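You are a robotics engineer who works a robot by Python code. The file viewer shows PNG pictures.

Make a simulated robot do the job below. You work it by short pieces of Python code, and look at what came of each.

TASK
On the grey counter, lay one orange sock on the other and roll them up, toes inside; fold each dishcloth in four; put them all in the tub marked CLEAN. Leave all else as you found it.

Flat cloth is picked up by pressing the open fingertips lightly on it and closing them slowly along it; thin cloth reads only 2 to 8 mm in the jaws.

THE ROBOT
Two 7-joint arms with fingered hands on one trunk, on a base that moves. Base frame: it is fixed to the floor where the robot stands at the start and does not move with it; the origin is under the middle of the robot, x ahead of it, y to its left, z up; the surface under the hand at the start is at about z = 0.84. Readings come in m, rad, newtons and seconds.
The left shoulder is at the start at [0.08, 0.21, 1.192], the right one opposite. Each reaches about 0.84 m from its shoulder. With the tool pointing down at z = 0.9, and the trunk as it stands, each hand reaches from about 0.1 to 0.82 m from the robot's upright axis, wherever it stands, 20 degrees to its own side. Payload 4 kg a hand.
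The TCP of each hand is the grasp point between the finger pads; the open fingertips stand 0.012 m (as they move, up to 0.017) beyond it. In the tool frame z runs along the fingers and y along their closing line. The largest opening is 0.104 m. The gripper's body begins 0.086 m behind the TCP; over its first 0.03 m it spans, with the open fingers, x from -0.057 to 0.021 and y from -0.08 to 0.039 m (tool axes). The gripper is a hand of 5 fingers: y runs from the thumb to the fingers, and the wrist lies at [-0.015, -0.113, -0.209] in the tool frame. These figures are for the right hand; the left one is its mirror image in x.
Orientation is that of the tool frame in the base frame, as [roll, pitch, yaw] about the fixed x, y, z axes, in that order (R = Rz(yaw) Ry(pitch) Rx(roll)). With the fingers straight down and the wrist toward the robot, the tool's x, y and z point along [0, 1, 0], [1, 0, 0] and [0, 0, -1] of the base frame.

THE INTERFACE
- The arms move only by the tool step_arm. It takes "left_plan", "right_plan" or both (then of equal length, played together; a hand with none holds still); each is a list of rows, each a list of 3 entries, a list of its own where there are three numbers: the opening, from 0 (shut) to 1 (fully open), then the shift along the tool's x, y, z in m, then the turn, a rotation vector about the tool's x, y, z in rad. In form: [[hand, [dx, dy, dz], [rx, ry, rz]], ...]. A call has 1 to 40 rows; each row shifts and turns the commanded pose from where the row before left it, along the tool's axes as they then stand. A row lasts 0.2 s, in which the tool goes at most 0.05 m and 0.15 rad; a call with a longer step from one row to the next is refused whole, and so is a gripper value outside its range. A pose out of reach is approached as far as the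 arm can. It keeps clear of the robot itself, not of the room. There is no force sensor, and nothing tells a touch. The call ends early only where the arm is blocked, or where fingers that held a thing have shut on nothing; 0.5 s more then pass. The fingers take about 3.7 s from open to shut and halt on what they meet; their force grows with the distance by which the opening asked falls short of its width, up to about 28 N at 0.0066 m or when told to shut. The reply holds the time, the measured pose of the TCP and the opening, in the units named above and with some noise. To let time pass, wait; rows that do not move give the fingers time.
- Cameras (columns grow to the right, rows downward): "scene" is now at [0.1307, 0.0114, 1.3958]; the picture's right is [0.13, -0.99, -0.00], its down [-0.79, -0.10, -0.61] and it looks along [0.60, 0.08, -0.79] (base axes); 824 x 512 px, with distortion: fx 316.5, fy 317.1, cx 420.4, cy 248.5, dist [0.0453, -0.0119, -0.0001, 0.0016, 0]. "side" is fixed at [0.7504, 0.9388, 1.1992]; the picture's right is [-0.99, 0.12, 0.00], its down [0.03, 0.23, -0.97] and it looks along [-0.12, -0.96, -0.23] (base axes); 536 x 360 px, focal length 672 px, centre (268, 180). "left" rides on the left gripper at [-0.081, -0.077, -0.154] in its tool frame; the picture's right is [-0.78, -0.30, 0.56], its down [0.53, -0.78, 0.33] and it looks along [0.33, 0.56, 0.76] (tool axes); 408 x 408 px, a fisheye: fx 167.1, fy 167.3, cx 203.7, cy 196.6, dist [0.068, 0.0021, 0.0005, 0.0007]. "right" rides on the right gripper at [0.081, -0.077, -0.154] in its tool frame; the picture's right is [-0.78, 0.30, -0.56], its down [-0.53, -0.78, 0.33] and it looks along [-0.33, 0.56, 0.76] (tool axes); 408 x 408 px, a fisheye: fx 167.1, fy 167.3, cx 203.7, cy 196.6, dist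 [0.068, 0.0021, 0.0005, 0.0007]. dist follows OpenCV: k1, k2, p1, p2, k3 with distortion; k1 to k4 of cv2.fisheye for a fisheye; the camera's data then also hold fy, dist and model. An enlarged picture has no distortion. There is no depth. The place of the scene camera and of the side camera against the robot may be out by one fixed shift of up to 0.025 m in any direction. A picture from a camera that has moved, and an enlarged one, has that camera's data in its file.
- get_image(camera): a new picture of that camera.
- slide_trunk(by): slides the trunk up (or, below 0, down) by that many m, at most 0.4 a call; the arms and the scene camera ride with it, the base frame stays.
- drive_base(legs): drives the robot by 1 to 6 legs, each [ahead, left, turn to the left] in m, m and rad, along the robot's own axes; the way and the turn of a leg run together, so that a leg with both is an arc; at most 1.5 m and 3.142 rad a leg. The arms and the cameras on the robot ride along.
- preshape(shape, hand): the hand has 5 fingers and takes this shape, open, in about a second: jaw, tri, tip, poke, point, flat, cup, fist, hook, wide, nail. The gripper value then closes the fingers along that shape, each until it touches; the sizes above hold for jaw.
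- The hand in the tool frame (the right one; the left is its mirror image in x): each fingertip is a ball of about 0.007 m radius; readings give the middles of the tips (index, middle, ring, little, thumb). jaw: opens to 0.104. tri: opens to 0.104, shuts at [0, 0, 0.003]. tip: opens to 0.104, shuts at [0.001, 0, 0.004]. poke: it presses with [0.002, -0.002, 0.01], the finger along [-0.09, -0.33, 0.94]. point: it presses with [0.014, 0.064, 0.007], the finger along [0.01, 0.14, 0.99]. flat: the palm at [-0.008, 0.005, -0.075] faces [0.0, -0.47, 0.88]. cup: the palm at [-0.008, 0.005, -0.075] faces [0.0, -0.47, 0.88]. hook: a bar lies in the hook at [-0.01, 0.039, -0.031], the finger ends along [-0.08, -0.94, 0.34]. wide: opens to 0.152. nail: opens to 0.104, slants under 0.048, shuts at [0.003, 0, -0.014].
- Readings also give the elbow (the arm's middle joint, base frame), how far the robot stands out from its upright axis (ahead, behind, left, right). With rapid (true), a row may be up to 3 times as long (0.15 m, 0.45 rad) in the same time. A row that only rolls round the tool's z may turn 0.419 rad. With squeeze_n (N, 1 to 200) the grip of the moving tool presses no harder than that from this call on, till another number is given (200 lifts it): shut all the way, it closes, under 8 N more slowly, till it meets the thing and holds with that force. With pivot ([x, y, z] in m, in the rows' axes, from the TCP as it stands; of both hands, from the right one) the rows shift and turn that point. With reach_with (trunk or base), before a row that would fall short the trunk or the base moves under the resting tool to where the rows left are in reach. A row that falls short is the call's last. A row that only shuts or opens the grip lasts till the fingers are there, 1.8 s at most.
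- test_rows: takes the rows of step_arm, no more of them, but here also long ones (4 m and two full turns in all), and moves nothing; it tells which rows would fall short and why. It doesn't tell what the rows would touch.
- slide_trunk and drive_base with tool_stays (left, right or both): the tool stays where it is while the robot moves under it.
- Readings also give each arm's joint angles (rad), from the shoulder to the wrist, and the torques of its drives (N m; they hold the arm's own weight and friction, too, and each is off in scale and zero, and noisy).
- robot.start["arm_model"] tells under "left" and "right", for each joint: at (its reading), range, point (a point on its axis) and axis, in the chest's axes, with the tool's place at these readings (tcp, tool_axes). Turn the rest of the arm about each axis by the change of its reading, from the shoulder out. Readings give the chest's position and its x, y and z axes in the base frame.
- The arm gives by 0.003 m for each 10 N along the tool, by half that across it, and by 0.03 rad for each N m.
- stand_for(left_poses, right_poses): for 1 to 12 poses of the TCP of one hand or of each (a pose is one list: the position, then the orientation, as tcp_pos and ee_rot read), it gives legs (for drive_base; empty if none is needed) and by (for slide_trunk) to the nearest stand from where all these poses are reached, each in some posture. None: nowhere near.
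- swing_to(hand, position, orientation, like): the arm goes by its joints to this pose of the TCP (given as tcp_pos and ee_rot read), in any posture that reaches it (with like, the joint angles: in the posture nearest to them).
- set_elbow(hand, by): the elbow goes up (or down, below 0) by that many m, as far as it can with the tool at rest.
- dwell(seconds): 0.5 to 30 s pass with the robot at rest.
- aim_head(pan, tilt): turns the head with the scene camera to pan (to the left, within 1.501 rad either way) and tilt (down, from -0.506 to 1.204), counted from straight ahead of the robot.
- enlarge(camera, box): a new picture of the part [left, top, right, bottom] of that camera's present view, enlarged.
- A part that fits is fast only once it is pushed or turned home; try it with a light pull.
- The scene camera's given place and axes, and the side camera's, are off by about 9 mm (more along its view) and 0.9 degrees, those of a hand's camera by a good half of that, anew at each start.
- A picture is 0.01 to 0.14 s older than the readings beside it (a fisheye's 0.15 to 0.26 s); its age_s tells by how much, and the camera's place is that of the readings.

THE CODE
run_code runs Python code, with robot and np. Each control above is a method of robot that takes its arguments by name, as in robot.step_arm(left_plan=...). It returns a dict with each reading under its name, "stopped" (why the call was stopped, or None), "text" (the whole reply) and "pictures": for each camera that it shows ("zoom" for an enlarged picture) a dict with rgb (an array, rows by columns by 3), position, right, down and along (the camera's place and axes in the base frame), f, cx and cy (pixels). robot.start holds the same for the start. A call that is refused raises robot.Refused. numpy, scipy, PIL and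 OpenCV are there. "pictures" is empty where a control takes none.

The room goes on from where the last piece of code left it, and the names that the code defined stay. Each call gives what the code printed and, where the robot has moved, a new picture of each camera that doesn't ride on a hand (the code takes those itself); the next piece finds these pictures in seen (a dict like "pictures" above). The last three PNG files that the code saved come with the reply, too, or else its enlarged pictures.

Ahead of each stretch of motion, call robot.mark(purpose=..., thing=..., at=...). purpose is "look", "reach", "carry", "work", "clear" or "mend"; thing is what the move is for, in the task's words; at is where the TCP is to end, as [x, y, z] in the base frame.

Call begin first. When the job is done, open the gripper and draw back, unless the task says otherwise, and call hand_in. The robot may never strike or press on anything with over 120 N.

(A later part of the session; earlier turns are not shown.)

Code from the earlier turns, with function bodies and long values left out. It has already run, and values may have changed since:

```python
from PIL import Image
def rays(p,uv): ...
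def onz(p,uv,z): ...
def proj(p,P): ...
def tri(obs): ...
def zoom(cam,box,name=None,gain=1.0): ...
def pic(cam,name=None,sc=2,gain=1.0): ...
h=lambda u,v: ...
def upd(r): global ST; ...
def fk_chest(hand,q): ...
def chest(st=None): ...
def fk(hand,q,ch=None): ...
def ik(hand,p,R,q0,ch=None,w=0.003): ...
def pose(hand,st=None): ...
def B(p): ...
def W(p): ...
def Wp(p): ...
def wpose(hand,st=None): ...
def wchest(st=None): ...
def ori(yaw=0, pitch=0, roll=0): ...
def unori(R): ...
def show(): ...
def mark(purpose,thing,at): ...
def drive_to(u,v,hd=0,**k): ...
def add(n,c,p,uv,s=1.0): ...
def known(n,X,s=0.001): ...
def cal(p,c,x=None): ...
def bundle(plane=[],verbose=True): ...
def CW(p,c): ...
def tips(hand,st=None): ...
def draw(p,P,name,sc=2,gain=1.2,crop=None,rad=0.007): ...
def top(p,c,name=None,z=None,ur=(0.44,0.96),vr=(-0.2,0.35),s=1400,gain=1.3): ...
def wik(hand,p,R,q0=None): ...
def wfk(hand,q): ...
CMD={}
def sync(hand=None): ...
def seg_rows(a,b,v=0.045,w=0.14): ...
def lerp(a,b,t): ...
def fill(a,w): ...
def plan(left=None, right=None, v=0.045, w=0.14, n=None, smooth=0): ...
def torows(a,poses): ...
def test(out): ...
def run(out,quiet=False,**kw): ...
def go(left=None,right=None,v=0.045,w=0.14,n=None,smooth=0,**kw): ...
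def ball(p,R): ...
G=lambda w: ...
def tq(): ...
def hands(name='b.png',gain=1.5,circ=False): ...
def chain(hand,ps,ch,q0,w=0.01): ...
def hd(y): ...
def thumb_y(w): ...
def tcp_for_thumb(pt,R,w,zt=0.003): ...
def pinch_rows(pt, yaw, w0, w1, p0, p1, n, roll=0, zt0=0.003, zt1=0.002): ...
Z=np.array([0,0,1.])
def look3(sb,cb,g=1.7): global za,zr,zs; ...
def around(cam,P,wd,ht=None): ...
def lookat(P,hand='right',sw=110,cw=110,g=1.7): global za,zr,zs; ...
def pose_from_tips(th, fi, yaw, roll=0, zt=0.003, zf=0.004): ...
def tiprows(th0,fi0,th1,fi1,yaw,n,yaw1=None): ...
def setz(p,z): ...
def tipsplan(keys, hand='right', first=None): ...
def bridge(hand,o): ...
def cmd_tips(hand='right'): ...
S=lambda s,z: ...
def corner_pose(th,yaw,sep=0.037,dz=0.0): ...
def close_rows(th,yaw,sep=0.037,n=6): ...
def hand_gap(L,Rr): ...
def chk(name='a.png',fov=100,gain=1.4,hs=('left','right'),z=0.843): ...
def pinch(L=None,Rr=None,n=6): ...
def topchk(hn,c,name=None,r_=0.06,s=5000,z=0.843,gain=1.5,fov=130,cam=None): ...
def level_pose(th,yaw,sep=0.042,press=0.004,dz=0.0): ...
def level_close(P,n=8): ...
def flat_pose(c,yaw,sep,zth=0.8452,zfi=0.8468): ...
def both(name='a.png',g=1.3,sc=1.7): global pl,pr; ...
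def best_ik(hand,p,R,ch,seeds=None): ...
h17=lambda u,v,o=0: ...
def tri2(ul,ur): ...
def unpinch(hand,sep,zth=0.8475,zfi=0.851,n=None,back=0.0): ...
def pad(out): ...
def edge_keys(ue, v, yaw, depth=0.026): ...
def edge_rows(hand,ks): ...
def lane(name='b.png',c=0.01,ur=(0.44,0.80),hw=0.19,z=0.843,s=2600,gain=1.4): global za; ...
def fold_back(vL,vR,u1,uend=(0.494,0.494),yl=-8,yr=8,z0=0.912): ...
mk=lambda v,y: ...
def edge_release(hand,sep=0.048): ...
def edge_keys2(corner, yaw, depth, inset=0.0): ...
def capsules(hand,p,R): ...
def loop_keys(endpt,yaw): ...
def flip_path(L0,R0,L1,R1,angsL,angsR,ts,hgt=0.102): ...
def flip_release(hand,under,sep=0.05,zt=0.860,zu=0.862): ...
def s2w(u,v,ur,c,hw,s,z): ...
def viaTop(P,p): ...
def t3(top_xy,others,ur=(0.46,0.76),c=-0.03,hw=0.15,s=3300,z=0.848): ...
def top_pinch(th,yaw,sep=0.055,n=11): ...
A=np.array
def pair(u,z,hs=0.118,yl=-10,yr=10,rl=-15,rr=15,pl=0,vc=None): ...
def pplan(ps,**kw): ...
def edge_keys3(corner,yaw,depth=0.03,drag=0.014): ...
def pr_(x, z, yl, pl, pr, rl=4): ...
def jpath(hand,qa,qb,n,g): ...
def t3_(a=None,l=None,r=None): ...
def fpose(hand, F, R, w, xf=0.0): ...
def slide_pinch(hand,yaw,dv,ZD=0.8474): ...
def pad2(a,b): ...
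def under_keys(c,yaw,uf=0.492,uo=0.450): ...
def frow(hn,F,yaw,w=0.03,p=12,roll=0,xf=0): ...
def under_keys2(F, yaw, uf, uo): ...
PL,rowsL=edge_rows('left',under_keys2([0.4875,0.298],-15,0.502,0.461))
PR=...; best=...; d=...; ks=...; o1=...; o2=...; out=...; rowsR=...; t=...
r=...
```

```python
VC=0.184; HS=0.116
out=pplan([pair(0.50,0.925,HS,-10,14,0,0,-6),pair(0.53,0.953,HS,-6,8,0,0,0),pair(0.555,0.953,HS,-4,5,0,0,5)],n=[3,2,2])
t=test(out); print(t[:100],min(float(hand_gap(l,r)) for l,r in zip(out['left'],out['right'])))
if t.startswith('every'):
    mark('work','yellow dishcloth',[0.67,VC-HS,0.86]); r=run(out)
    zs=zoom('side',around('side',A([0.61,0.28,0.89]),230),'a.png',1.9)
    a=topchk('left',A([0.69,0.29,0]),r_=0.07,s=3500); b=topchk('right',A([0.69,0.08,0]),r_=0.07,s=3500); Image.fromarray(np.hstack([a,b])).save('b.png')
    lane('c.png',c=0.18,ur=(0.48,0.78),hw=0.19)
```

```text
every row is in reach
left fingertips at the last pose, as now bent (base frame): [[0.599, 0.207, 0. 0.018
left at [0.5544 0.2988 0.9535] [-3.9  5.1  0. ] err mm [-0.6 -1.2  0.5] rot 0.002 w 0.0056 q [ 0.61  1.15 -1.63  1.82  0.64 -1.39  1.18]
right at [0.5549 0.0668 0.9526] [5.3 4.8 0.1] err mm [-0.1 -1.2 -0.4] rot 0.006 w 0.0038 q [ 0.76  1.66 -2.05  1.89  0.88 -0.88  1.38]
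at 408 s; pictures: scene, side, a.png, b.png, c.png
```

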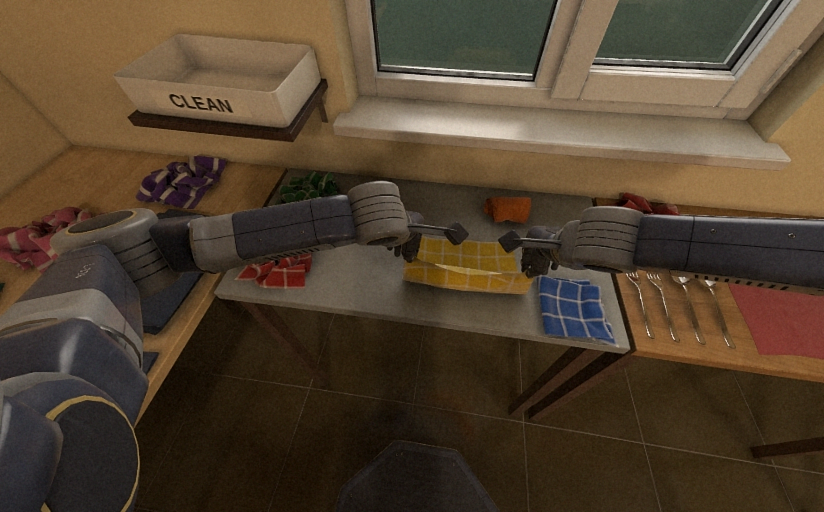

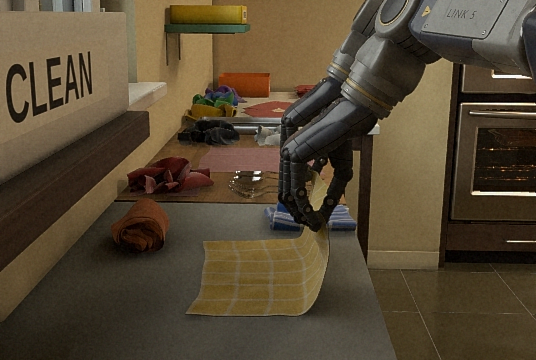

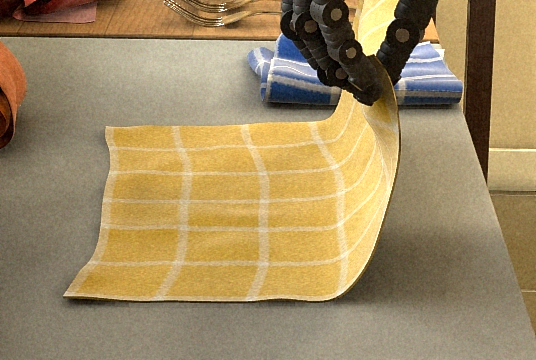

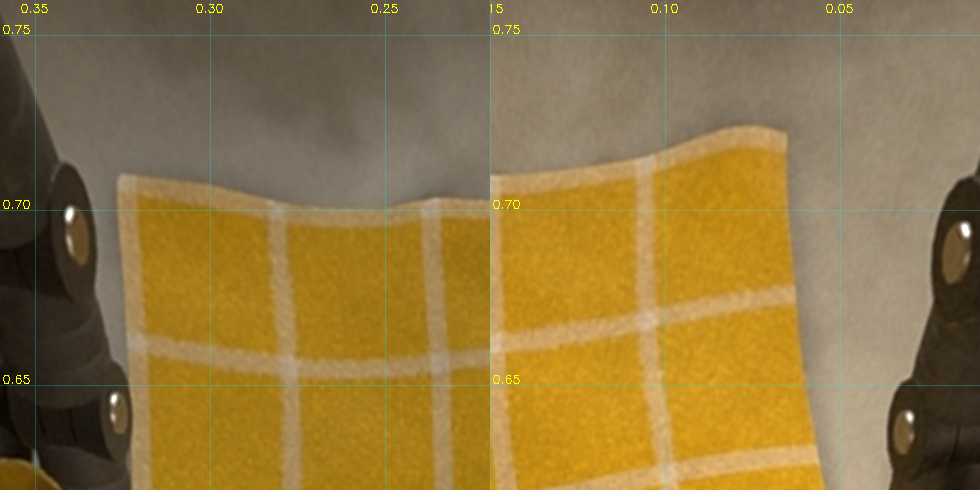

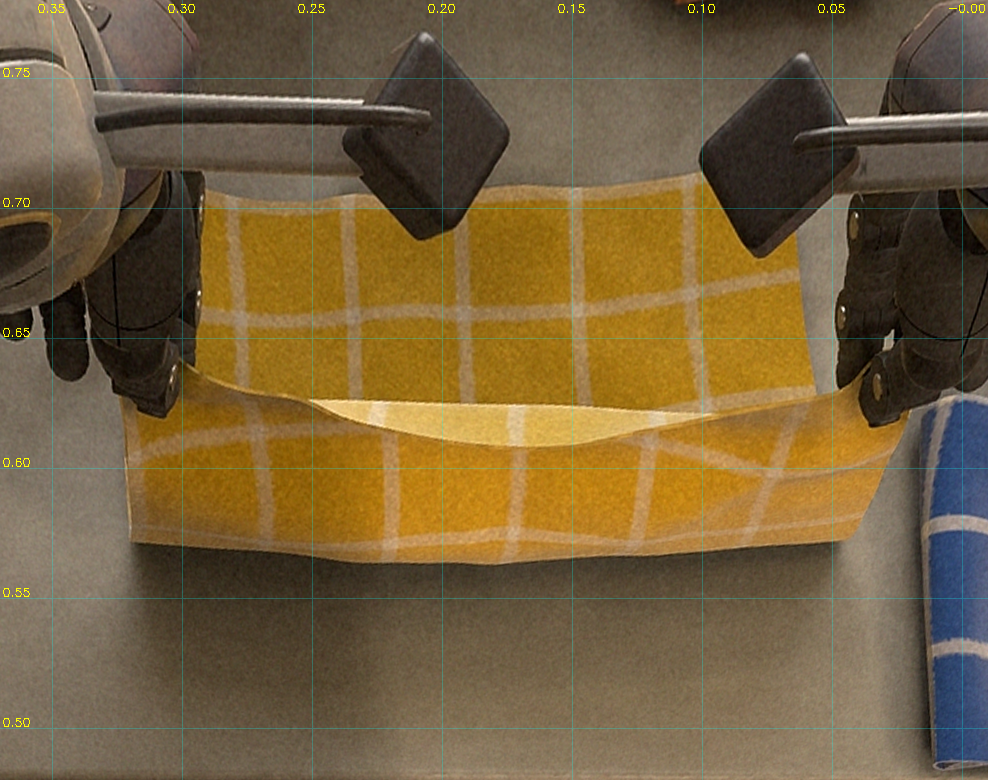

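```python
L1=A([0.685,0.311,0.86]); R1=A([0.695,0.079,0.86]); ax=hd(182.5)
def pq(x,z,p): return (setz(L1+ax*x,z),ori(-3,p,-4),0),(setz(R1+ax*x,z),ori(8,p,4),0)
out=pplan([pq(0.112,0.953,8),pq(0.075,0.932,14),pq(0.04,0.902,20),pq(0.016,0.878,24)],n=[2,3,3,2]); t=test(out); print(t[:100],min(float(hand_gap(l,r)) for l,r in zip(out['left'],out['right'])))
if t.startswith('every'):
    r=run(out)
    zs=zoom('side',around('side',A([0.64,0.28,0.87]),200),'a.png',1.9)
    lane('c.png',c=0.19,ur=(0.52,0.78),hw=0.19); both('b.png')
```

```text
every row is in reach
left fingertips at the last pose, as now bent (base frame): [[0.712, 0.201, 0. 0.03
left at [0.6684 0.3085 0.879 ] [-3.  23.9 -4.1] err mm [-0.6 -1.8  1. ] rot 0.002 w 0.0045 q [ 0.28  1.17 -1.44  0.9   1.09 -1.2   0.62]
right at [0.678  0.0765 0.8772] [ 8.1 23.9  4. ] err mm [-1.  -1.8 -0.8] rot 0.003 w 0.0038 q [ 0.36  1.4  -1.94  0.87  1.64 -0.95  0.43]
at 411 s; pictures: scene, side, a.png, c.png, b.png
```

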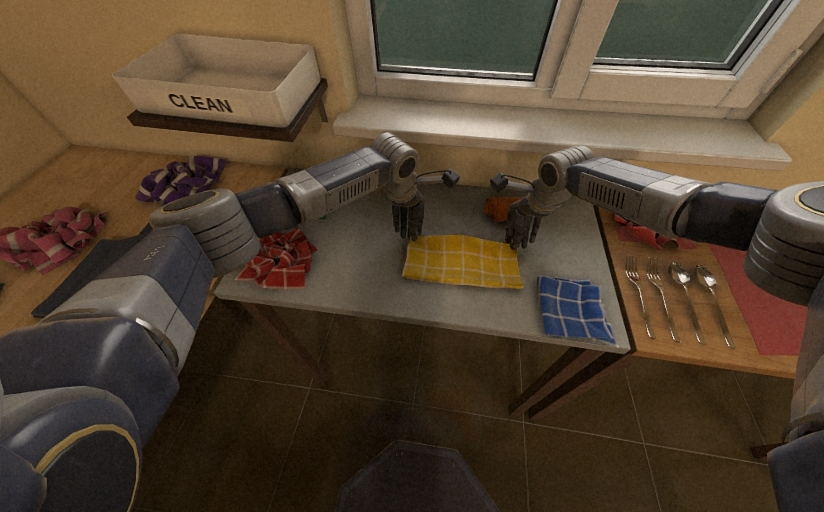

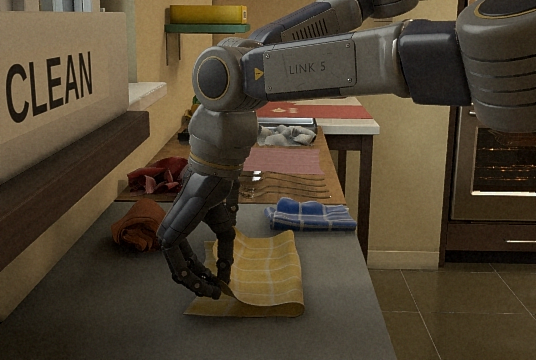

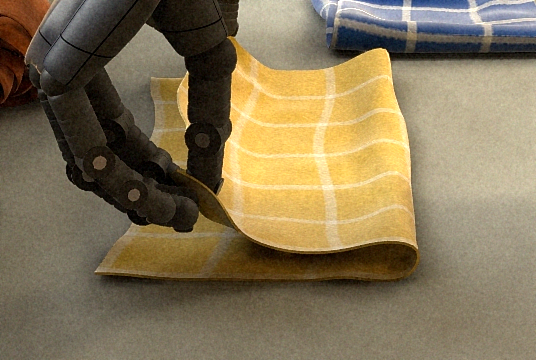

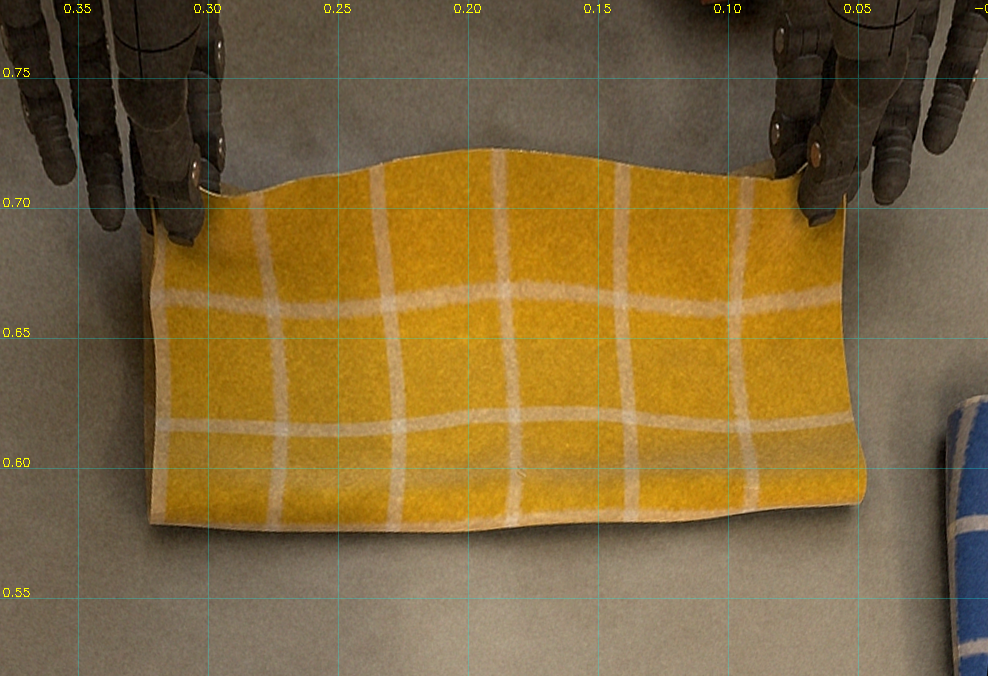

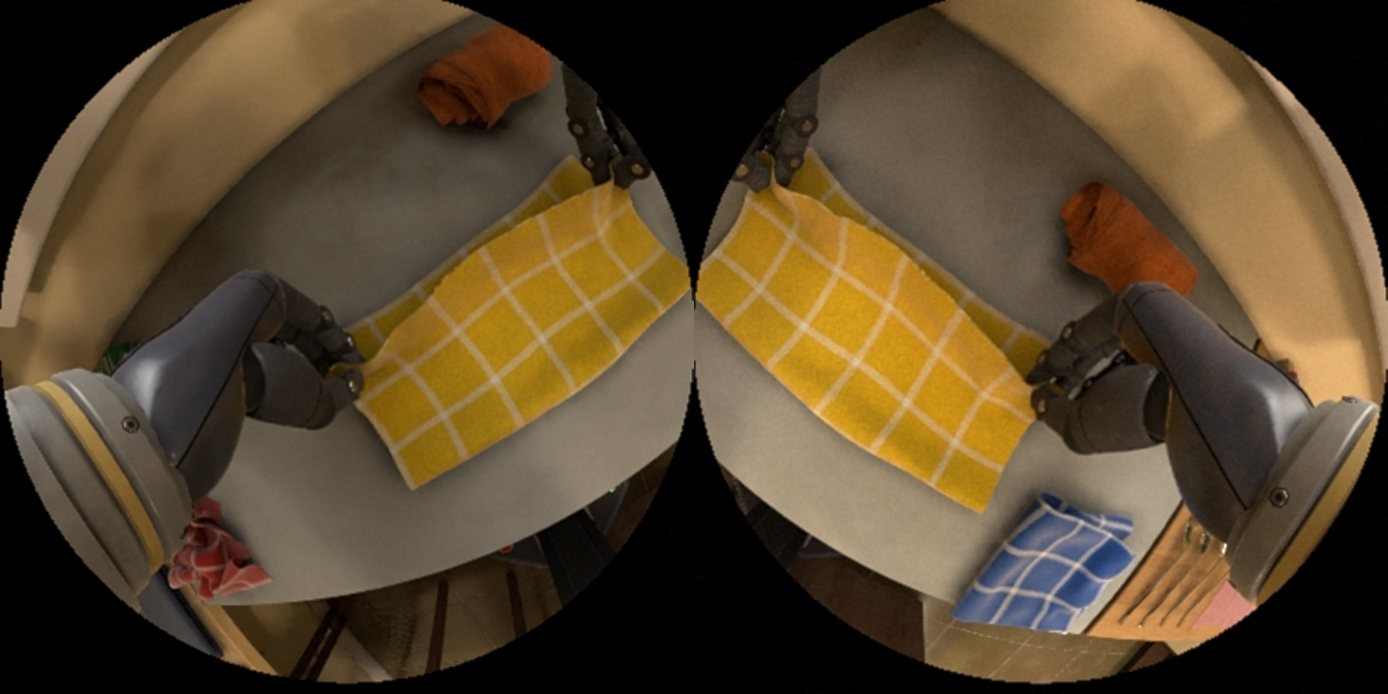

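```python
r=go(left=[(A([0.688,0.313,0.862]),ori(-3,24,-3),0)],right=[(A([0.698,0.081,0.862]),ori(8,24,3),0)],n=[3],quiet=True)
o={}
for hn in('left','right'):
    th,fi=cmd_tips(hn); yaw=unori(CMD[hn][1])[0]; d=hd(yaw)
    o[hn]=bridge(hn,tipsplan([(th,fi,yaw,0),(setz(th,0.861),setz(th+d*0.028,0.8585),yaw,3),(setz(th,0.855),setz(th+d*0.044,0.860),yaw,3),(setz(th+d*0.002,0.852),setz(th+d*0.044,0.864),yaw,2)]))
out=pad2(o['left'],o['right'])
def rollgap(hn,x):
    m=9
    for a,b,r_ in capsules(hn,*x[:2]):
        for t_ in np.linspace(0,1,6):
            p=a+(b-a)*t_; dv_=max(0,0.02-p[1],p[1]-0.14); dr=max(0,np.hypot(p[0]-0.815,p[2]-0.872)-0.04); m=min(m,np.hypot(dv_,dr)-r_)
    return round(float(m),3)
print(len(out['left']),test(out)[:60],min(rollgap('right',x) for x in out['right']))
mark('clear','yellow dishcloth',out['right'][-1][0]); r=run(out)
zs=zoom('side',around('side',A([0.66,0.2,0.87]),230),'a.png',1.9)
lane('c.png',c=0.19,ur=(0.52,0.82),hw=0.19); both('b.png')
```

```text
9 every row is in reach
left fingertips at the last pose, as n 0.014
left at [0.7    0.3104 0.862 ] [ -3. -17.  -0.] err mm [-1.  -1.8  0.5] rot 0.005 w 0.0278 q [ 0.52  0.93 -1.69  1.29  0.02 -0.83  1.33]
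right at [0.7106 0.0818 0.8606] [  7.9 -17.3   0.3] err mm [-0.2 -1.1 -0.9] rot 0.005 w 0.0272 q [ 0.62  1.19 -2.02  1.29  0.09 -0.58  1.58]
at 415 s; pictures: scene, side, a.png, c.png, b.png
```

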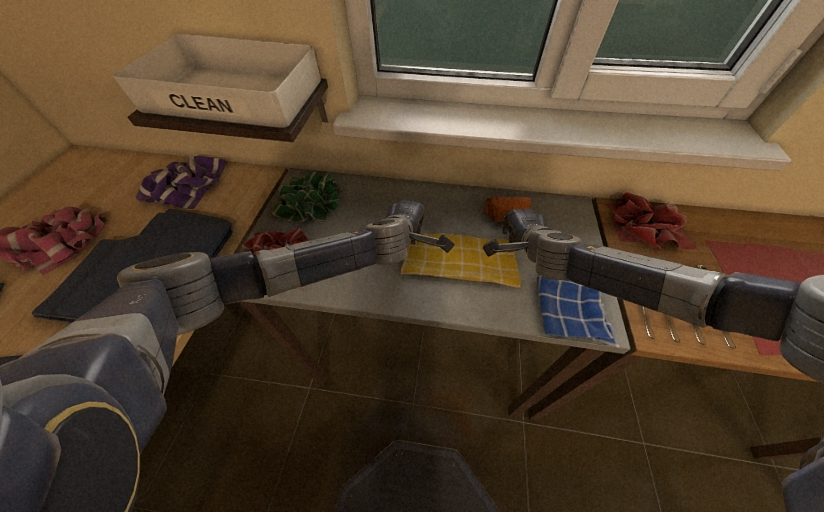

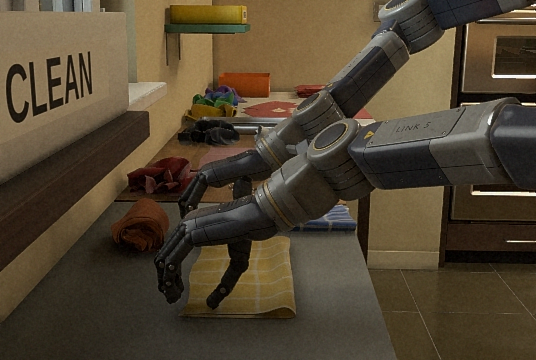

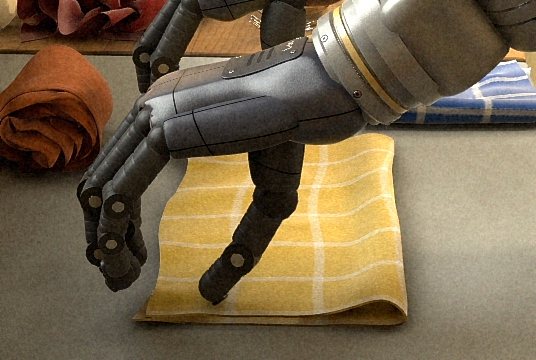

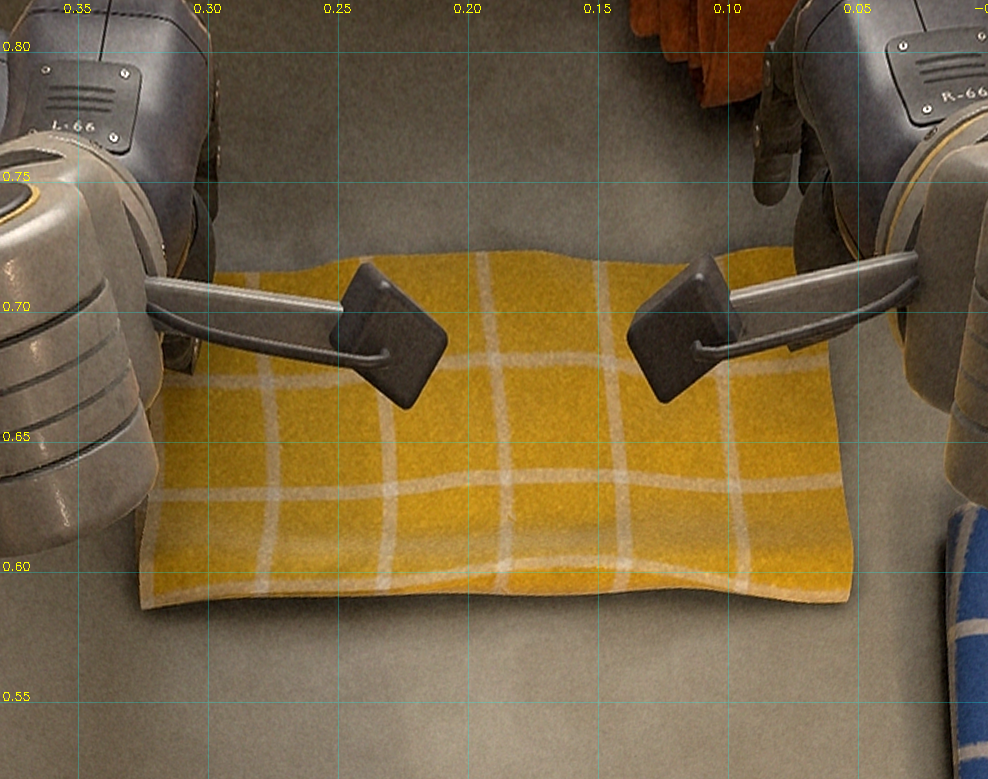

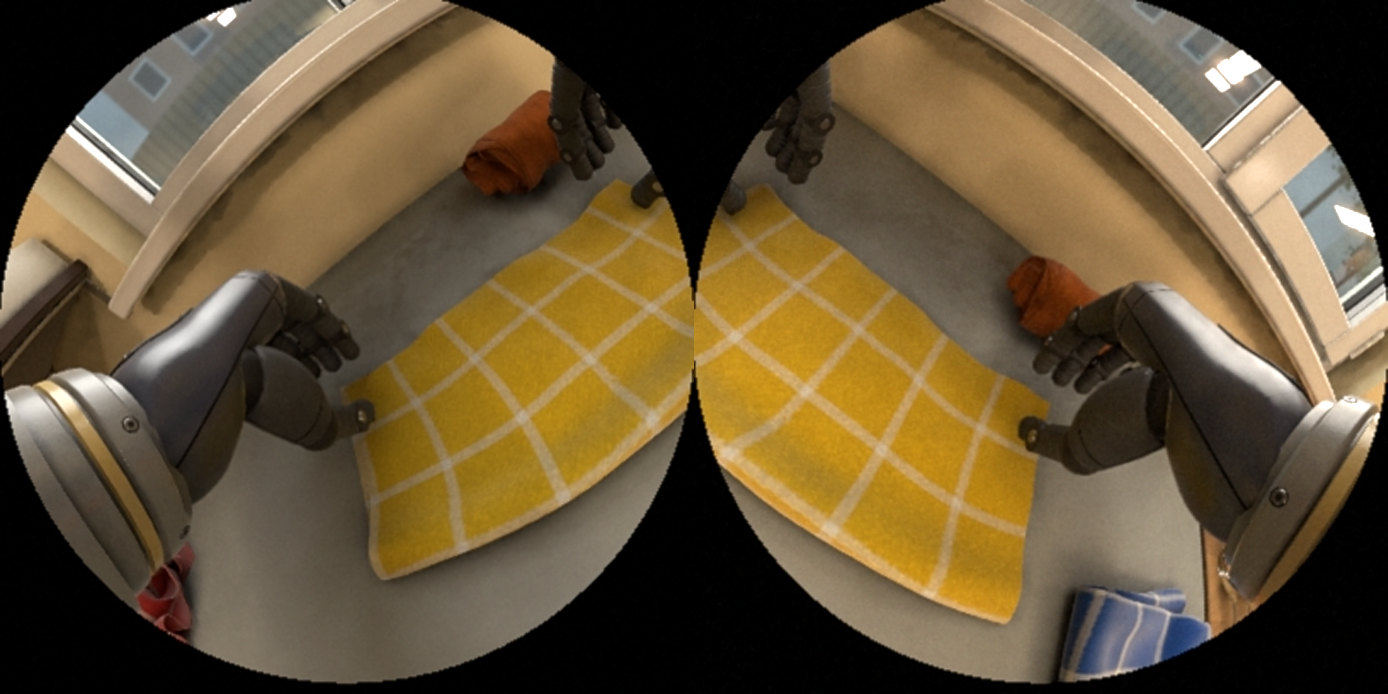

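```python
def tpose(T,R,w): return (A(T,float)-R@A([0,-(w/2+0.0078),0.003]),R,G(w))
def turn_rows(Ms,ths,half,yl,yr,z=0.8487,w=0.028,pl=-15,pr=-15,n=16):
    Ms=A(Ms); t0=np.linspace(0,1,len(Ms)); L=[];Rr=[]
    from scipy.interpolate import CubicSpline
    cs_=CubicSpline(t0,Ms)
    for t_ in np.linspace(0,1,n+1):
        M=setz(A([*cs_(t_),0]),z); d=hd(ths[0]+(ths[1]-ths[0])*t_)
        L.append(tpose(M+d*half,ori(yl[0]+(yl[1]-yl[0])*t_,pl,0),w)); Rr.append(tpose(M-d*half,ori(yr[0]+(yr[1]-yr[0])*t_,pr,0),w))
    return L,Rr
TL,TR=turn_rows([(0.686,0.192),(0.665,0.20),(0.64,0.20),(0.62,0.186),(0.608,0.165)],(92.5,180),0.113,(-3,-25),(8,62))
up=lambda x,h:(x[0]+Z*h,x[1],x[2])
out=plan(left=[up(TL[0],0.004)]+TL,right=[up(TR[0],0.004)]+TR)
print(len(out['left']),test(out)[:200],[float(hand_gap(l,r)) for l,r in zip(out['left'],out['right'])],[rollgap('right',x) for x in out['right']])
```

```text
18 every row is in reach
left fingertips at the last pose, as now bent (base frame): [[0.544, 0.062, 0.86], [0.554, 0.077, 0.86], [0.562, 0.09, 0.864], [0.57, 0.104, 0.876], [0.513, 0.09, 0.85]]
right fi [0.021, 0.021, 0.032, 0.044, 0.057, 0.071, 0.085, 0.098, 0.104, 0.098, 0.093, 0.087, 0.082, 0.078, 0.073, 0.069, 0.065, 0.062] [0.026, 0.025, 0.017, 0.01, 0.004, -0.001, -0.004, -0.008, -0.01, -0.012, -0.013, -0.013, -0.013, -0.011, -0.009, -0.001, 0.007, 0.016]
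at 415 s; pictures: scene, side
```

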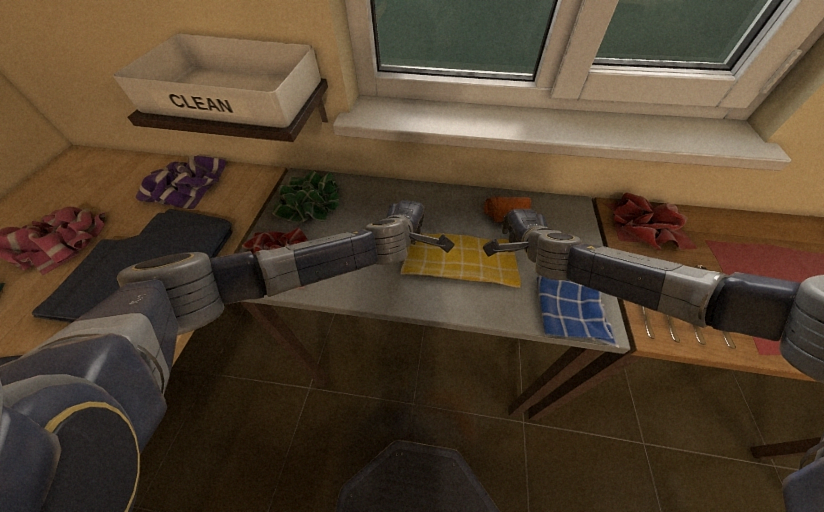

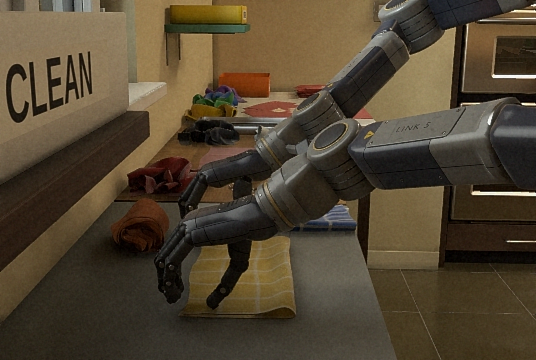

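```python
TL,TR=turn_rows([(0.686,0.192),(0.648,0.204),(0.622,0.21),(0.609,0.20),(0.608,0.166)],(92.5,180),0.113,(-3,-25),(8,62),w=0.023,pl=-17,pr=-19)
out=plan(left=[up(TL[0],0.004)]+TL,right=[up(TR[0],0.004)]+TR)
t=test(out); print(len(out['left']),t[:60],[rollgap('right',x) for x in out['right']])
if t.startswith('every'):
    mark('work','yellow dishcloth',TL[-1][0]); r=run({k:v[:9] for k,v in out.items()}); rest={k:v[9:] for k,v in out.items()}
    zs=zoom('side',around('side',A([0.60,0.2,0.86]),260),'a.png',1.9); both('b.png')
```

```text
18 every row is in reach
left fingertips at the last pose, as n [0.033, 0.031, 0.029, 0.026, 0.023, 0.02, 0.017, 0.014, 0.011, 0.008, 0.005, 0.003, 0.002, 0.002, 0.004, 0.008, 0.011, 0.014]
left at [0.5692 0.2894 0.8593] [-12.7 -16.8  -0.1] err mm [-1.5 -2.   2.1] rot 0.004 w 0.0214 q [ 0.86  0.82 -2.    1.72 -0.18 -0.92  1.32]
right at [0.7148 0.1311 0.8601] [ 31.4 -18.8   0.3] err mm [-1.  -2.1  2.3] rot 0.006 w 0.0226 q [ 0.55  1.24 -2.08  1.13  0.02 -0.13  1.52]
at 417 s; pictures: scene, side, a.png, b.png
```

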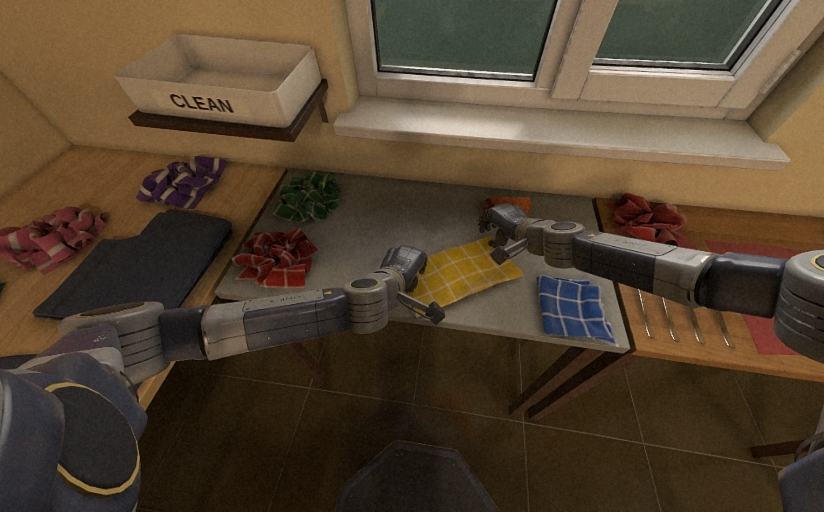

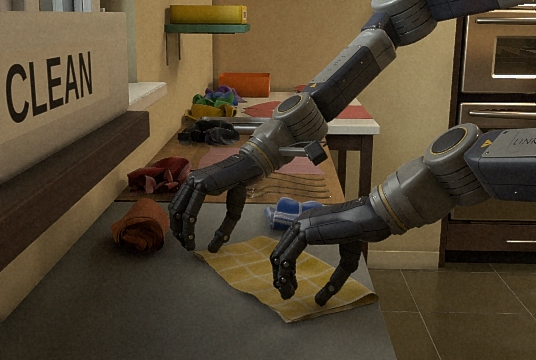

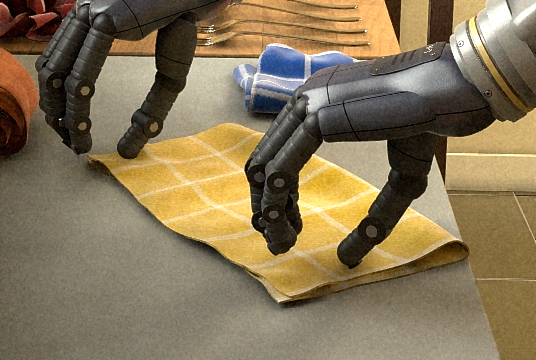

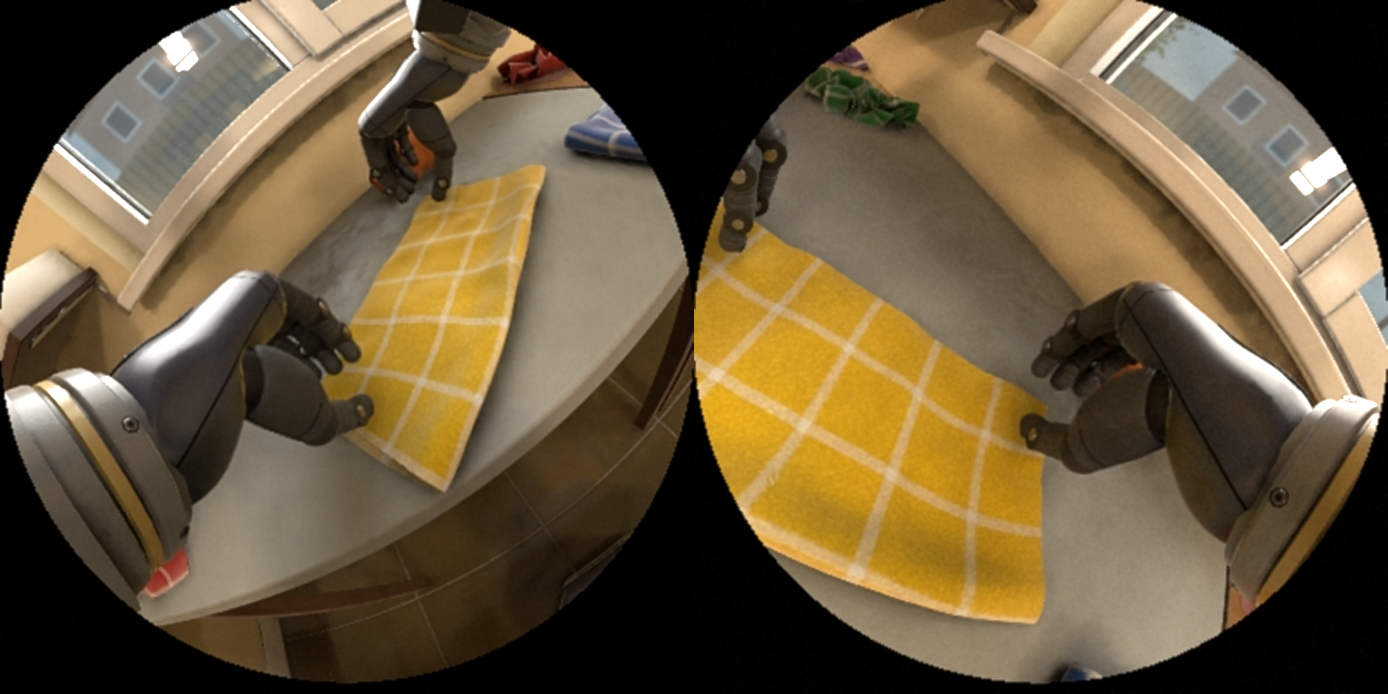

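```python
TL2,TR2=turn_rows([(0.686,0.192),(0.648,0.204),(0.622,0.21),(0.608,0.203),(0.608,0.168)],(92.5,180),0.113,(-3,-25),(32,32),z=0.8493,w=0.023,pl=-17,pr=-18)
out=plan(left=TL2[8:],right=TR2[8:]); t=test(out); print(len(out['left']),t[:60],[rollgap('right',x) for x in out['right']],min(float(hand_gap(l,r)) for l,r in zip(out['left'],out['right'])))
if t.startswith('every') and min(rollgap('right',x) for x in out['right'])>-0.002:
    r=run(out); lane('a.png',c=0.14,ur=(0.44,0.80),hw=0.16); topchk('left',A([0.495,0.135,0]),'b.png',r_=0.08,s=4000,fov=170)
```

```text
9 every row is in reach
left fingertips at the last pose, as n [0.008, 0.006, 0.004, 0.002, 0.001, 0.001, 0.001, 0.0, -0.002] 0.027
at 417 s; pictures: scene, side
```

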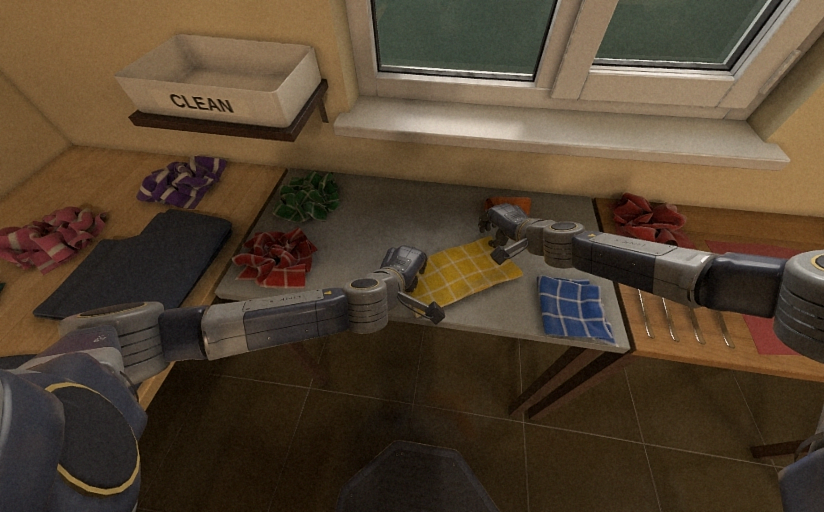

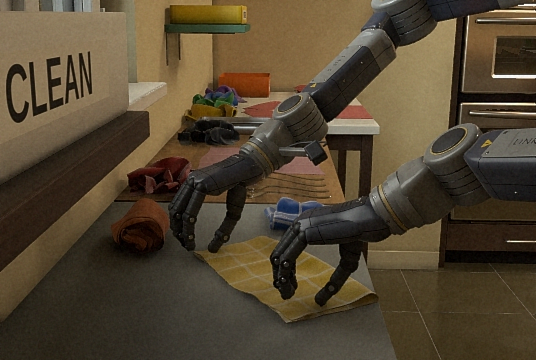

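```python
TL2,TR2=turn_rows([(0.686,0.192),(0.648,0.204),(0.620,0.21),(0.605,0.206),(0.606,0.176)],(92.5,180),0.113,(-3,-25),(24,42),z=0.8493,w=0.023,pl=-17,pr=-24)
out=plan(left=TL2[8:],right=TR2[8:]); t=test(out); print(len(out['left']),t[:60],[rollgap('right',x) for x in out['right']],min(float(hand_gap(l,r)) for l,r in zip(out['left'],out['right'])))
if t.startswith('every') and min(rollgap('right',x) for x in out['right'])>0.003:
    r=run(out); lane('a.png',c=0.14,ur=(0.44,0.80),hw=0.16); topchk('left',A([0.495,0.14,0]),'b.png',r_=0.08,s=4000,fov=170)
```

```text
9 every row is in reach
left fingertips at the last pose, as n [0.016, 0.014, 0.012, 0.01, 0.009, 0.009, 0.01, 0.01, 0.008] 0.026
left at [0.5071 0.1667 0.8588] [-24.8 -16.7   0. ] err mm [-1.8 -1.8  1. ] rot 0.006 w 0.0229 q [ 0.54  0.68 -1.91  1.7  -0.25 -1.01  1.26]
right at [0.7299 0.1851 0.8611] [ 42.2 -24.    0.1] err mm [-1.3 -1.9  1.2] rot 0.005 w 0.0222 q [ 0.44  1.14 -1.91  0.94 -0.11  0.1   1.43]
at 420 s; pictures: scene, side, a.png, b.png
```

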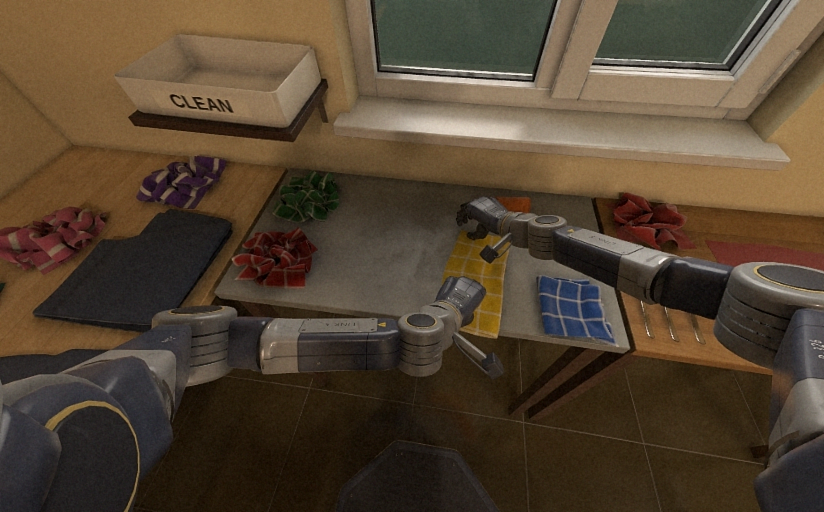

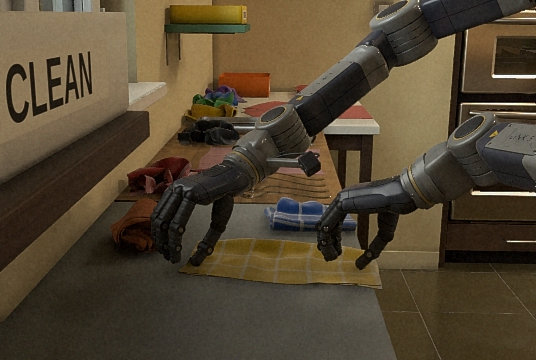

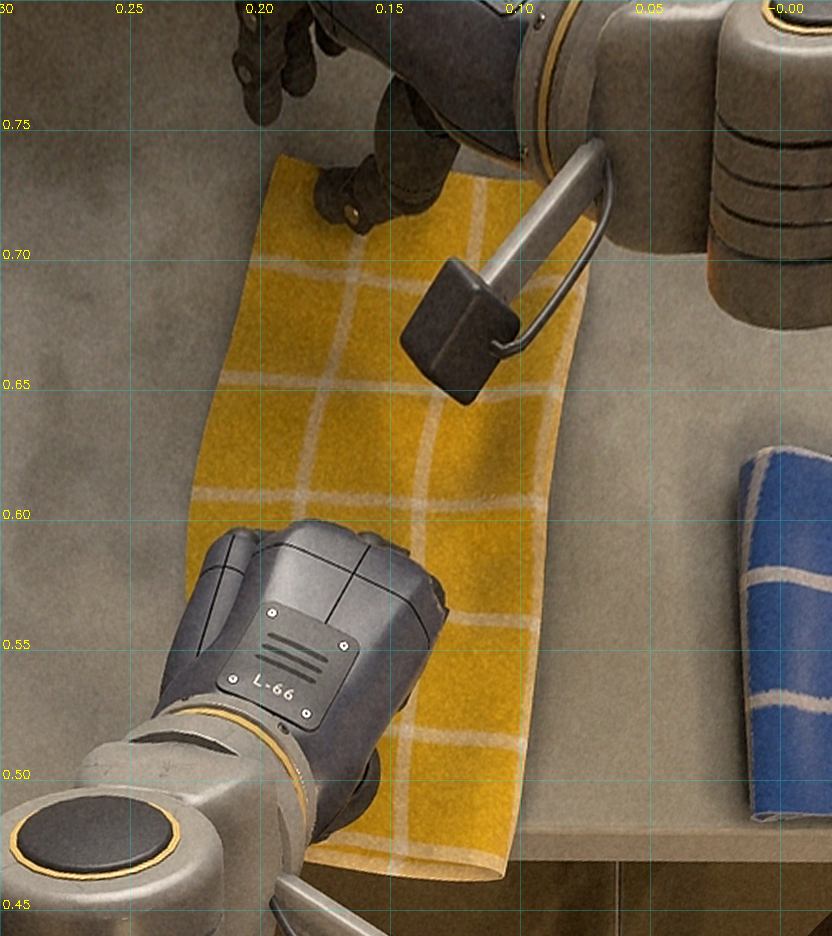

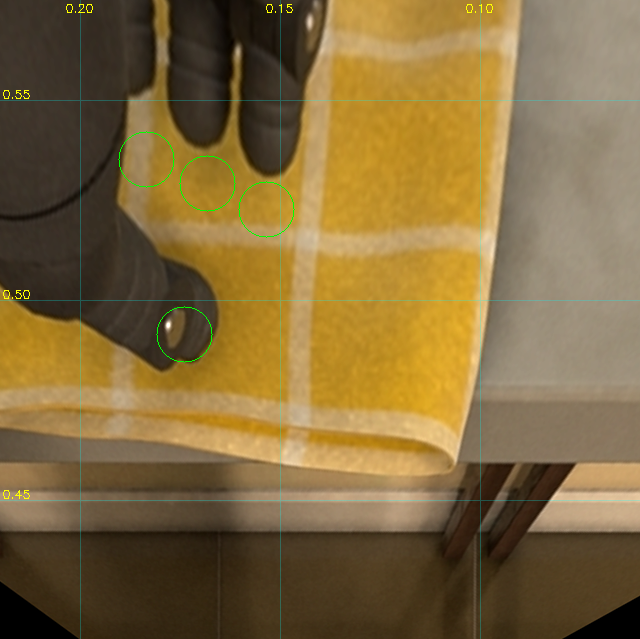

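```python
ks=under_keys2([0.4875,0.168],-10,0.497,0.449); d=hd(-10)
ks=[(k[0],k[1]+Z*0.0008,k[2],k[3]) for k in ks]; ks[0]=(setz(ks[0][0],0.830),)+ks[0][1:]; ks[1]=(setz(ks[1][0]-d*0.003,0.832),)+ks[1][1:]
PL,rowsL=edge_rows('left',ks)
Rpark=(A([0.64,0.0,0.955]),ori(35,-12,0),G(0.035))
o1=plan(left=[up(CMD['left'],0.014),up(PL,0.03),PL],right=[up(CMD['right'],0.022),(A([0.69,0.10,0.93]),ori(38,-18,0),G(0.03)),Rpark],n=[2,3,4])
out=pad2(o1['left']+rowsL+[(rowsL[-1][0],rowsL[-1][1],0)],o1['right']); t=test(out); print(len(out['left']),t[:200],min(rollgap('right',x) for x in out['right']),min(float(hand_gap(l,r)) for l,r in zip(out['left'],out['right'])))
if t.startswith('every'):
    mark('reach','yellow dishcloth',rowsL[-1][0]); r=run(out)
    r=go(left=[(A([0.483,0.167,0.885]),ori(-8,-10,0),0)],n=[3])
    zl=zoom('left',around('left',wpose('left')[0],130),'a.png',1.5); zr=zoom('right',around('right',A([0.56,0.16,0.86]),170),'b.png',1.4)
```

```text
20 every row is in reach
left fingertips at the last pose, as now bent (base frame): [[0.514, 0.085, 0.854], [0.519, 0.101, 0.854], [0.523, 0.117, 0.858], [0.525, 0.133, 0.87], [0.483, 0.102, 0.84]]
righ 0.009 0.028
left at [0.4787 0.1674 0.8511] [ -9.9 -23.5   0.1] err mm [-0.5 -2.   1.3] rot 0.004 w 0.0022 q [ 0.48  0.46 -1.95  1.66 -0.64 -1.29  1.51]
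right at [ 0.6392 -0.0014  0.9531] [ 35.1 -12.1   0.2] err mm [-0.8 -1.4 -1.9] rot 0.004 w 0.0338 q [ 0.89  1.73 -2.3   1.53  0.11  0.09  1.62]
left at [0.4831 0.1651 0.8858] [ -8.1 -10.1   0.3] err mm [ 0.1 -1.9  0.8] rot 0.005 w 0.0011 q [ 0.27  0.5  -1.57  1.74 -0.27 -1.44  1.23]
at 426 s; pictures: scene, side, a.png, b.png
```

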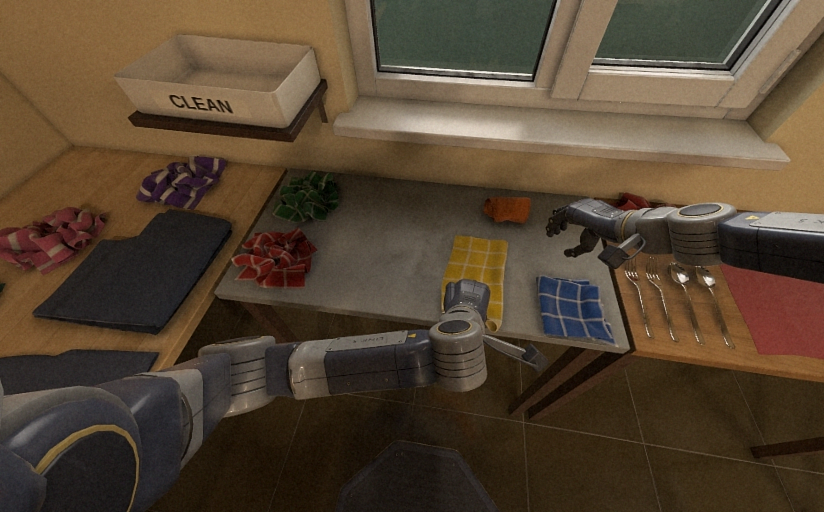

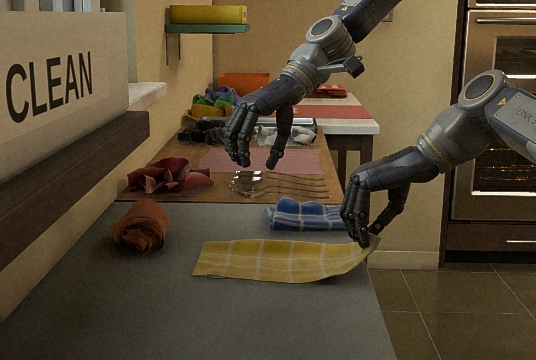

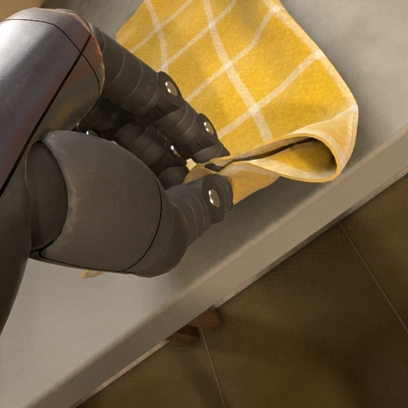

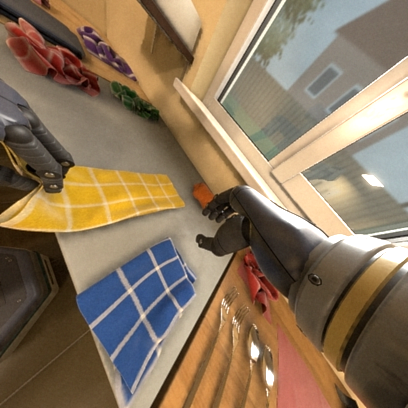

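```python
mark('work','yellow dishcloth',[0.64,0.15,0.865])
r=go(left=[(A([0.490,0.166,0.925]),ori(-8,-5,0),0),(A([0.505,0.164,0.955]),ori(-8,2,0),0),(A([0.528,0.161,0.956]),ori(-8,8,0),0)],n=[2,2,2])
zs=zoom('side',around('side',A([0.58,0.16,0.89]),200),'a.png',1.9)
zr=zoom('right',around('right',A([0.58,0.16,0.88]),130),'b.png',1.4)
topchk('left',A([0.63,0.15,0]),'c.png',r_=0.09,s=3500,fov=170,z=0.845)
```

```text
left at [0.5277 0.1587 0.9565] [-7.8  8.1  0. ] err mm [-0.3 -2.3  0.5] rot 0.004 w 0.0011 q [ 0.    0.82 -1.09  1.6   0.32 -1.68  1.  ]
at 428 s; pictures: scene, side, a.png, b.png, c.png
```

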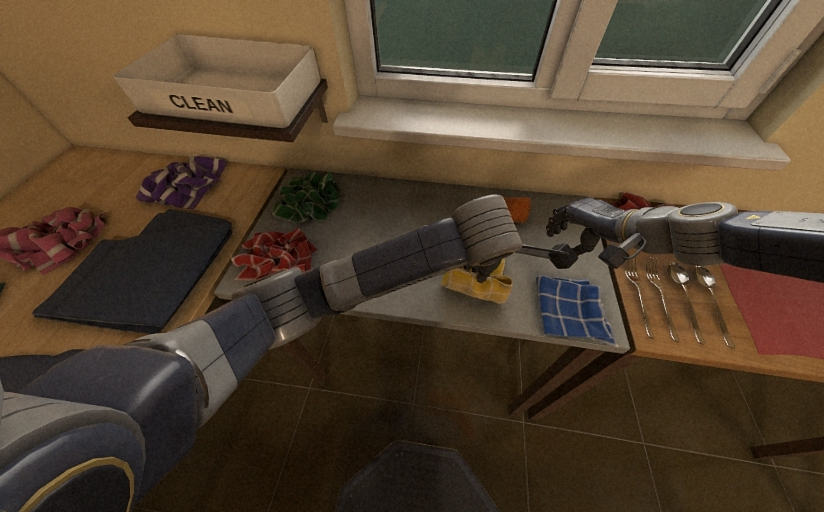

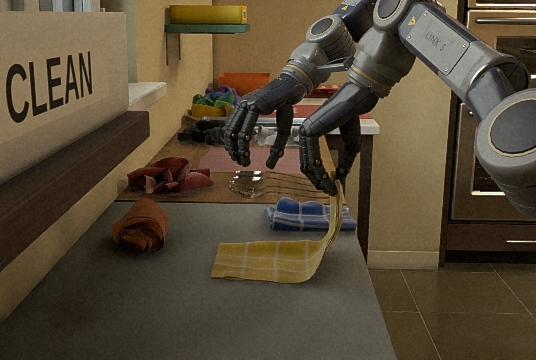

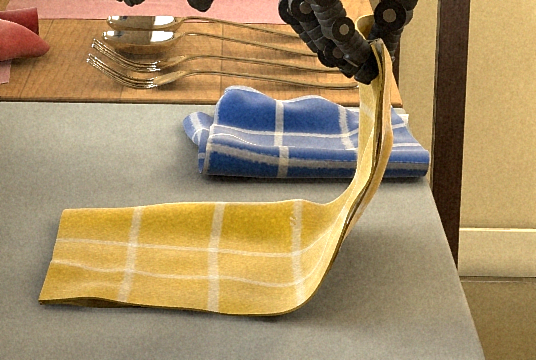

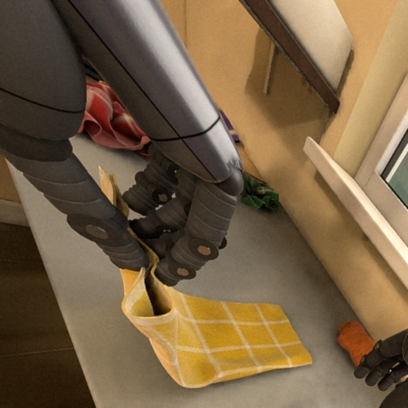

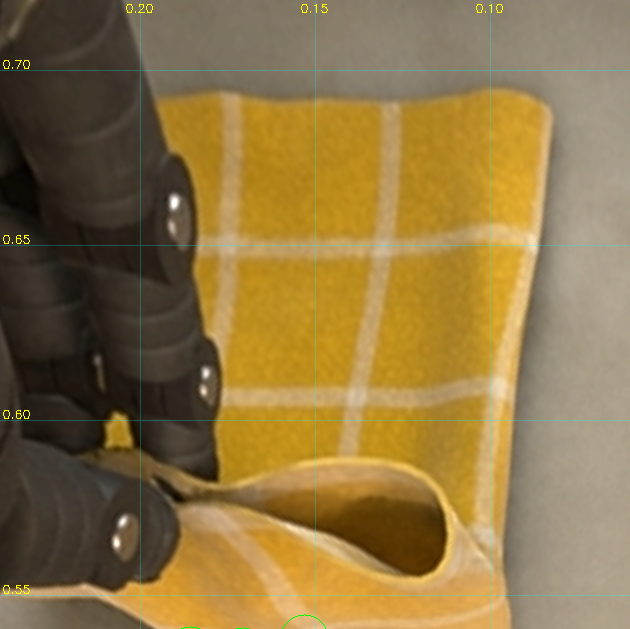

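```python
L1=A([0.668,0.153,0.868]); ax=hd(175)
for pmax in(24,18,12,6):
    q_=lambda x,z,f:(setz(L1+ax*x,z),ori(-5,pmax*f,0),0)
    out=plan(left=[q_(0.112,0.957,0.4),q_(0.075,0.936,0.6),q_(0.04,0.907,0.85),q_(0.016,0.884,1),q_(-0.003,0.867,1)],n=[2,3,3,2,2]); t=test(out); print(pmax,t[:120].replace('\n','|'))
    if t.startswith('every'): break
print(min(float(hand_gap(l,CMD['right'])) for l in out['left']))
```

```text
24 every row is in reach|left fingertips at the last pose, as now bent (base frame): [[0.693, 0.046, 0.858], [0.692, 0.064,
0.019
at 428 s; pictures: scene, side
```

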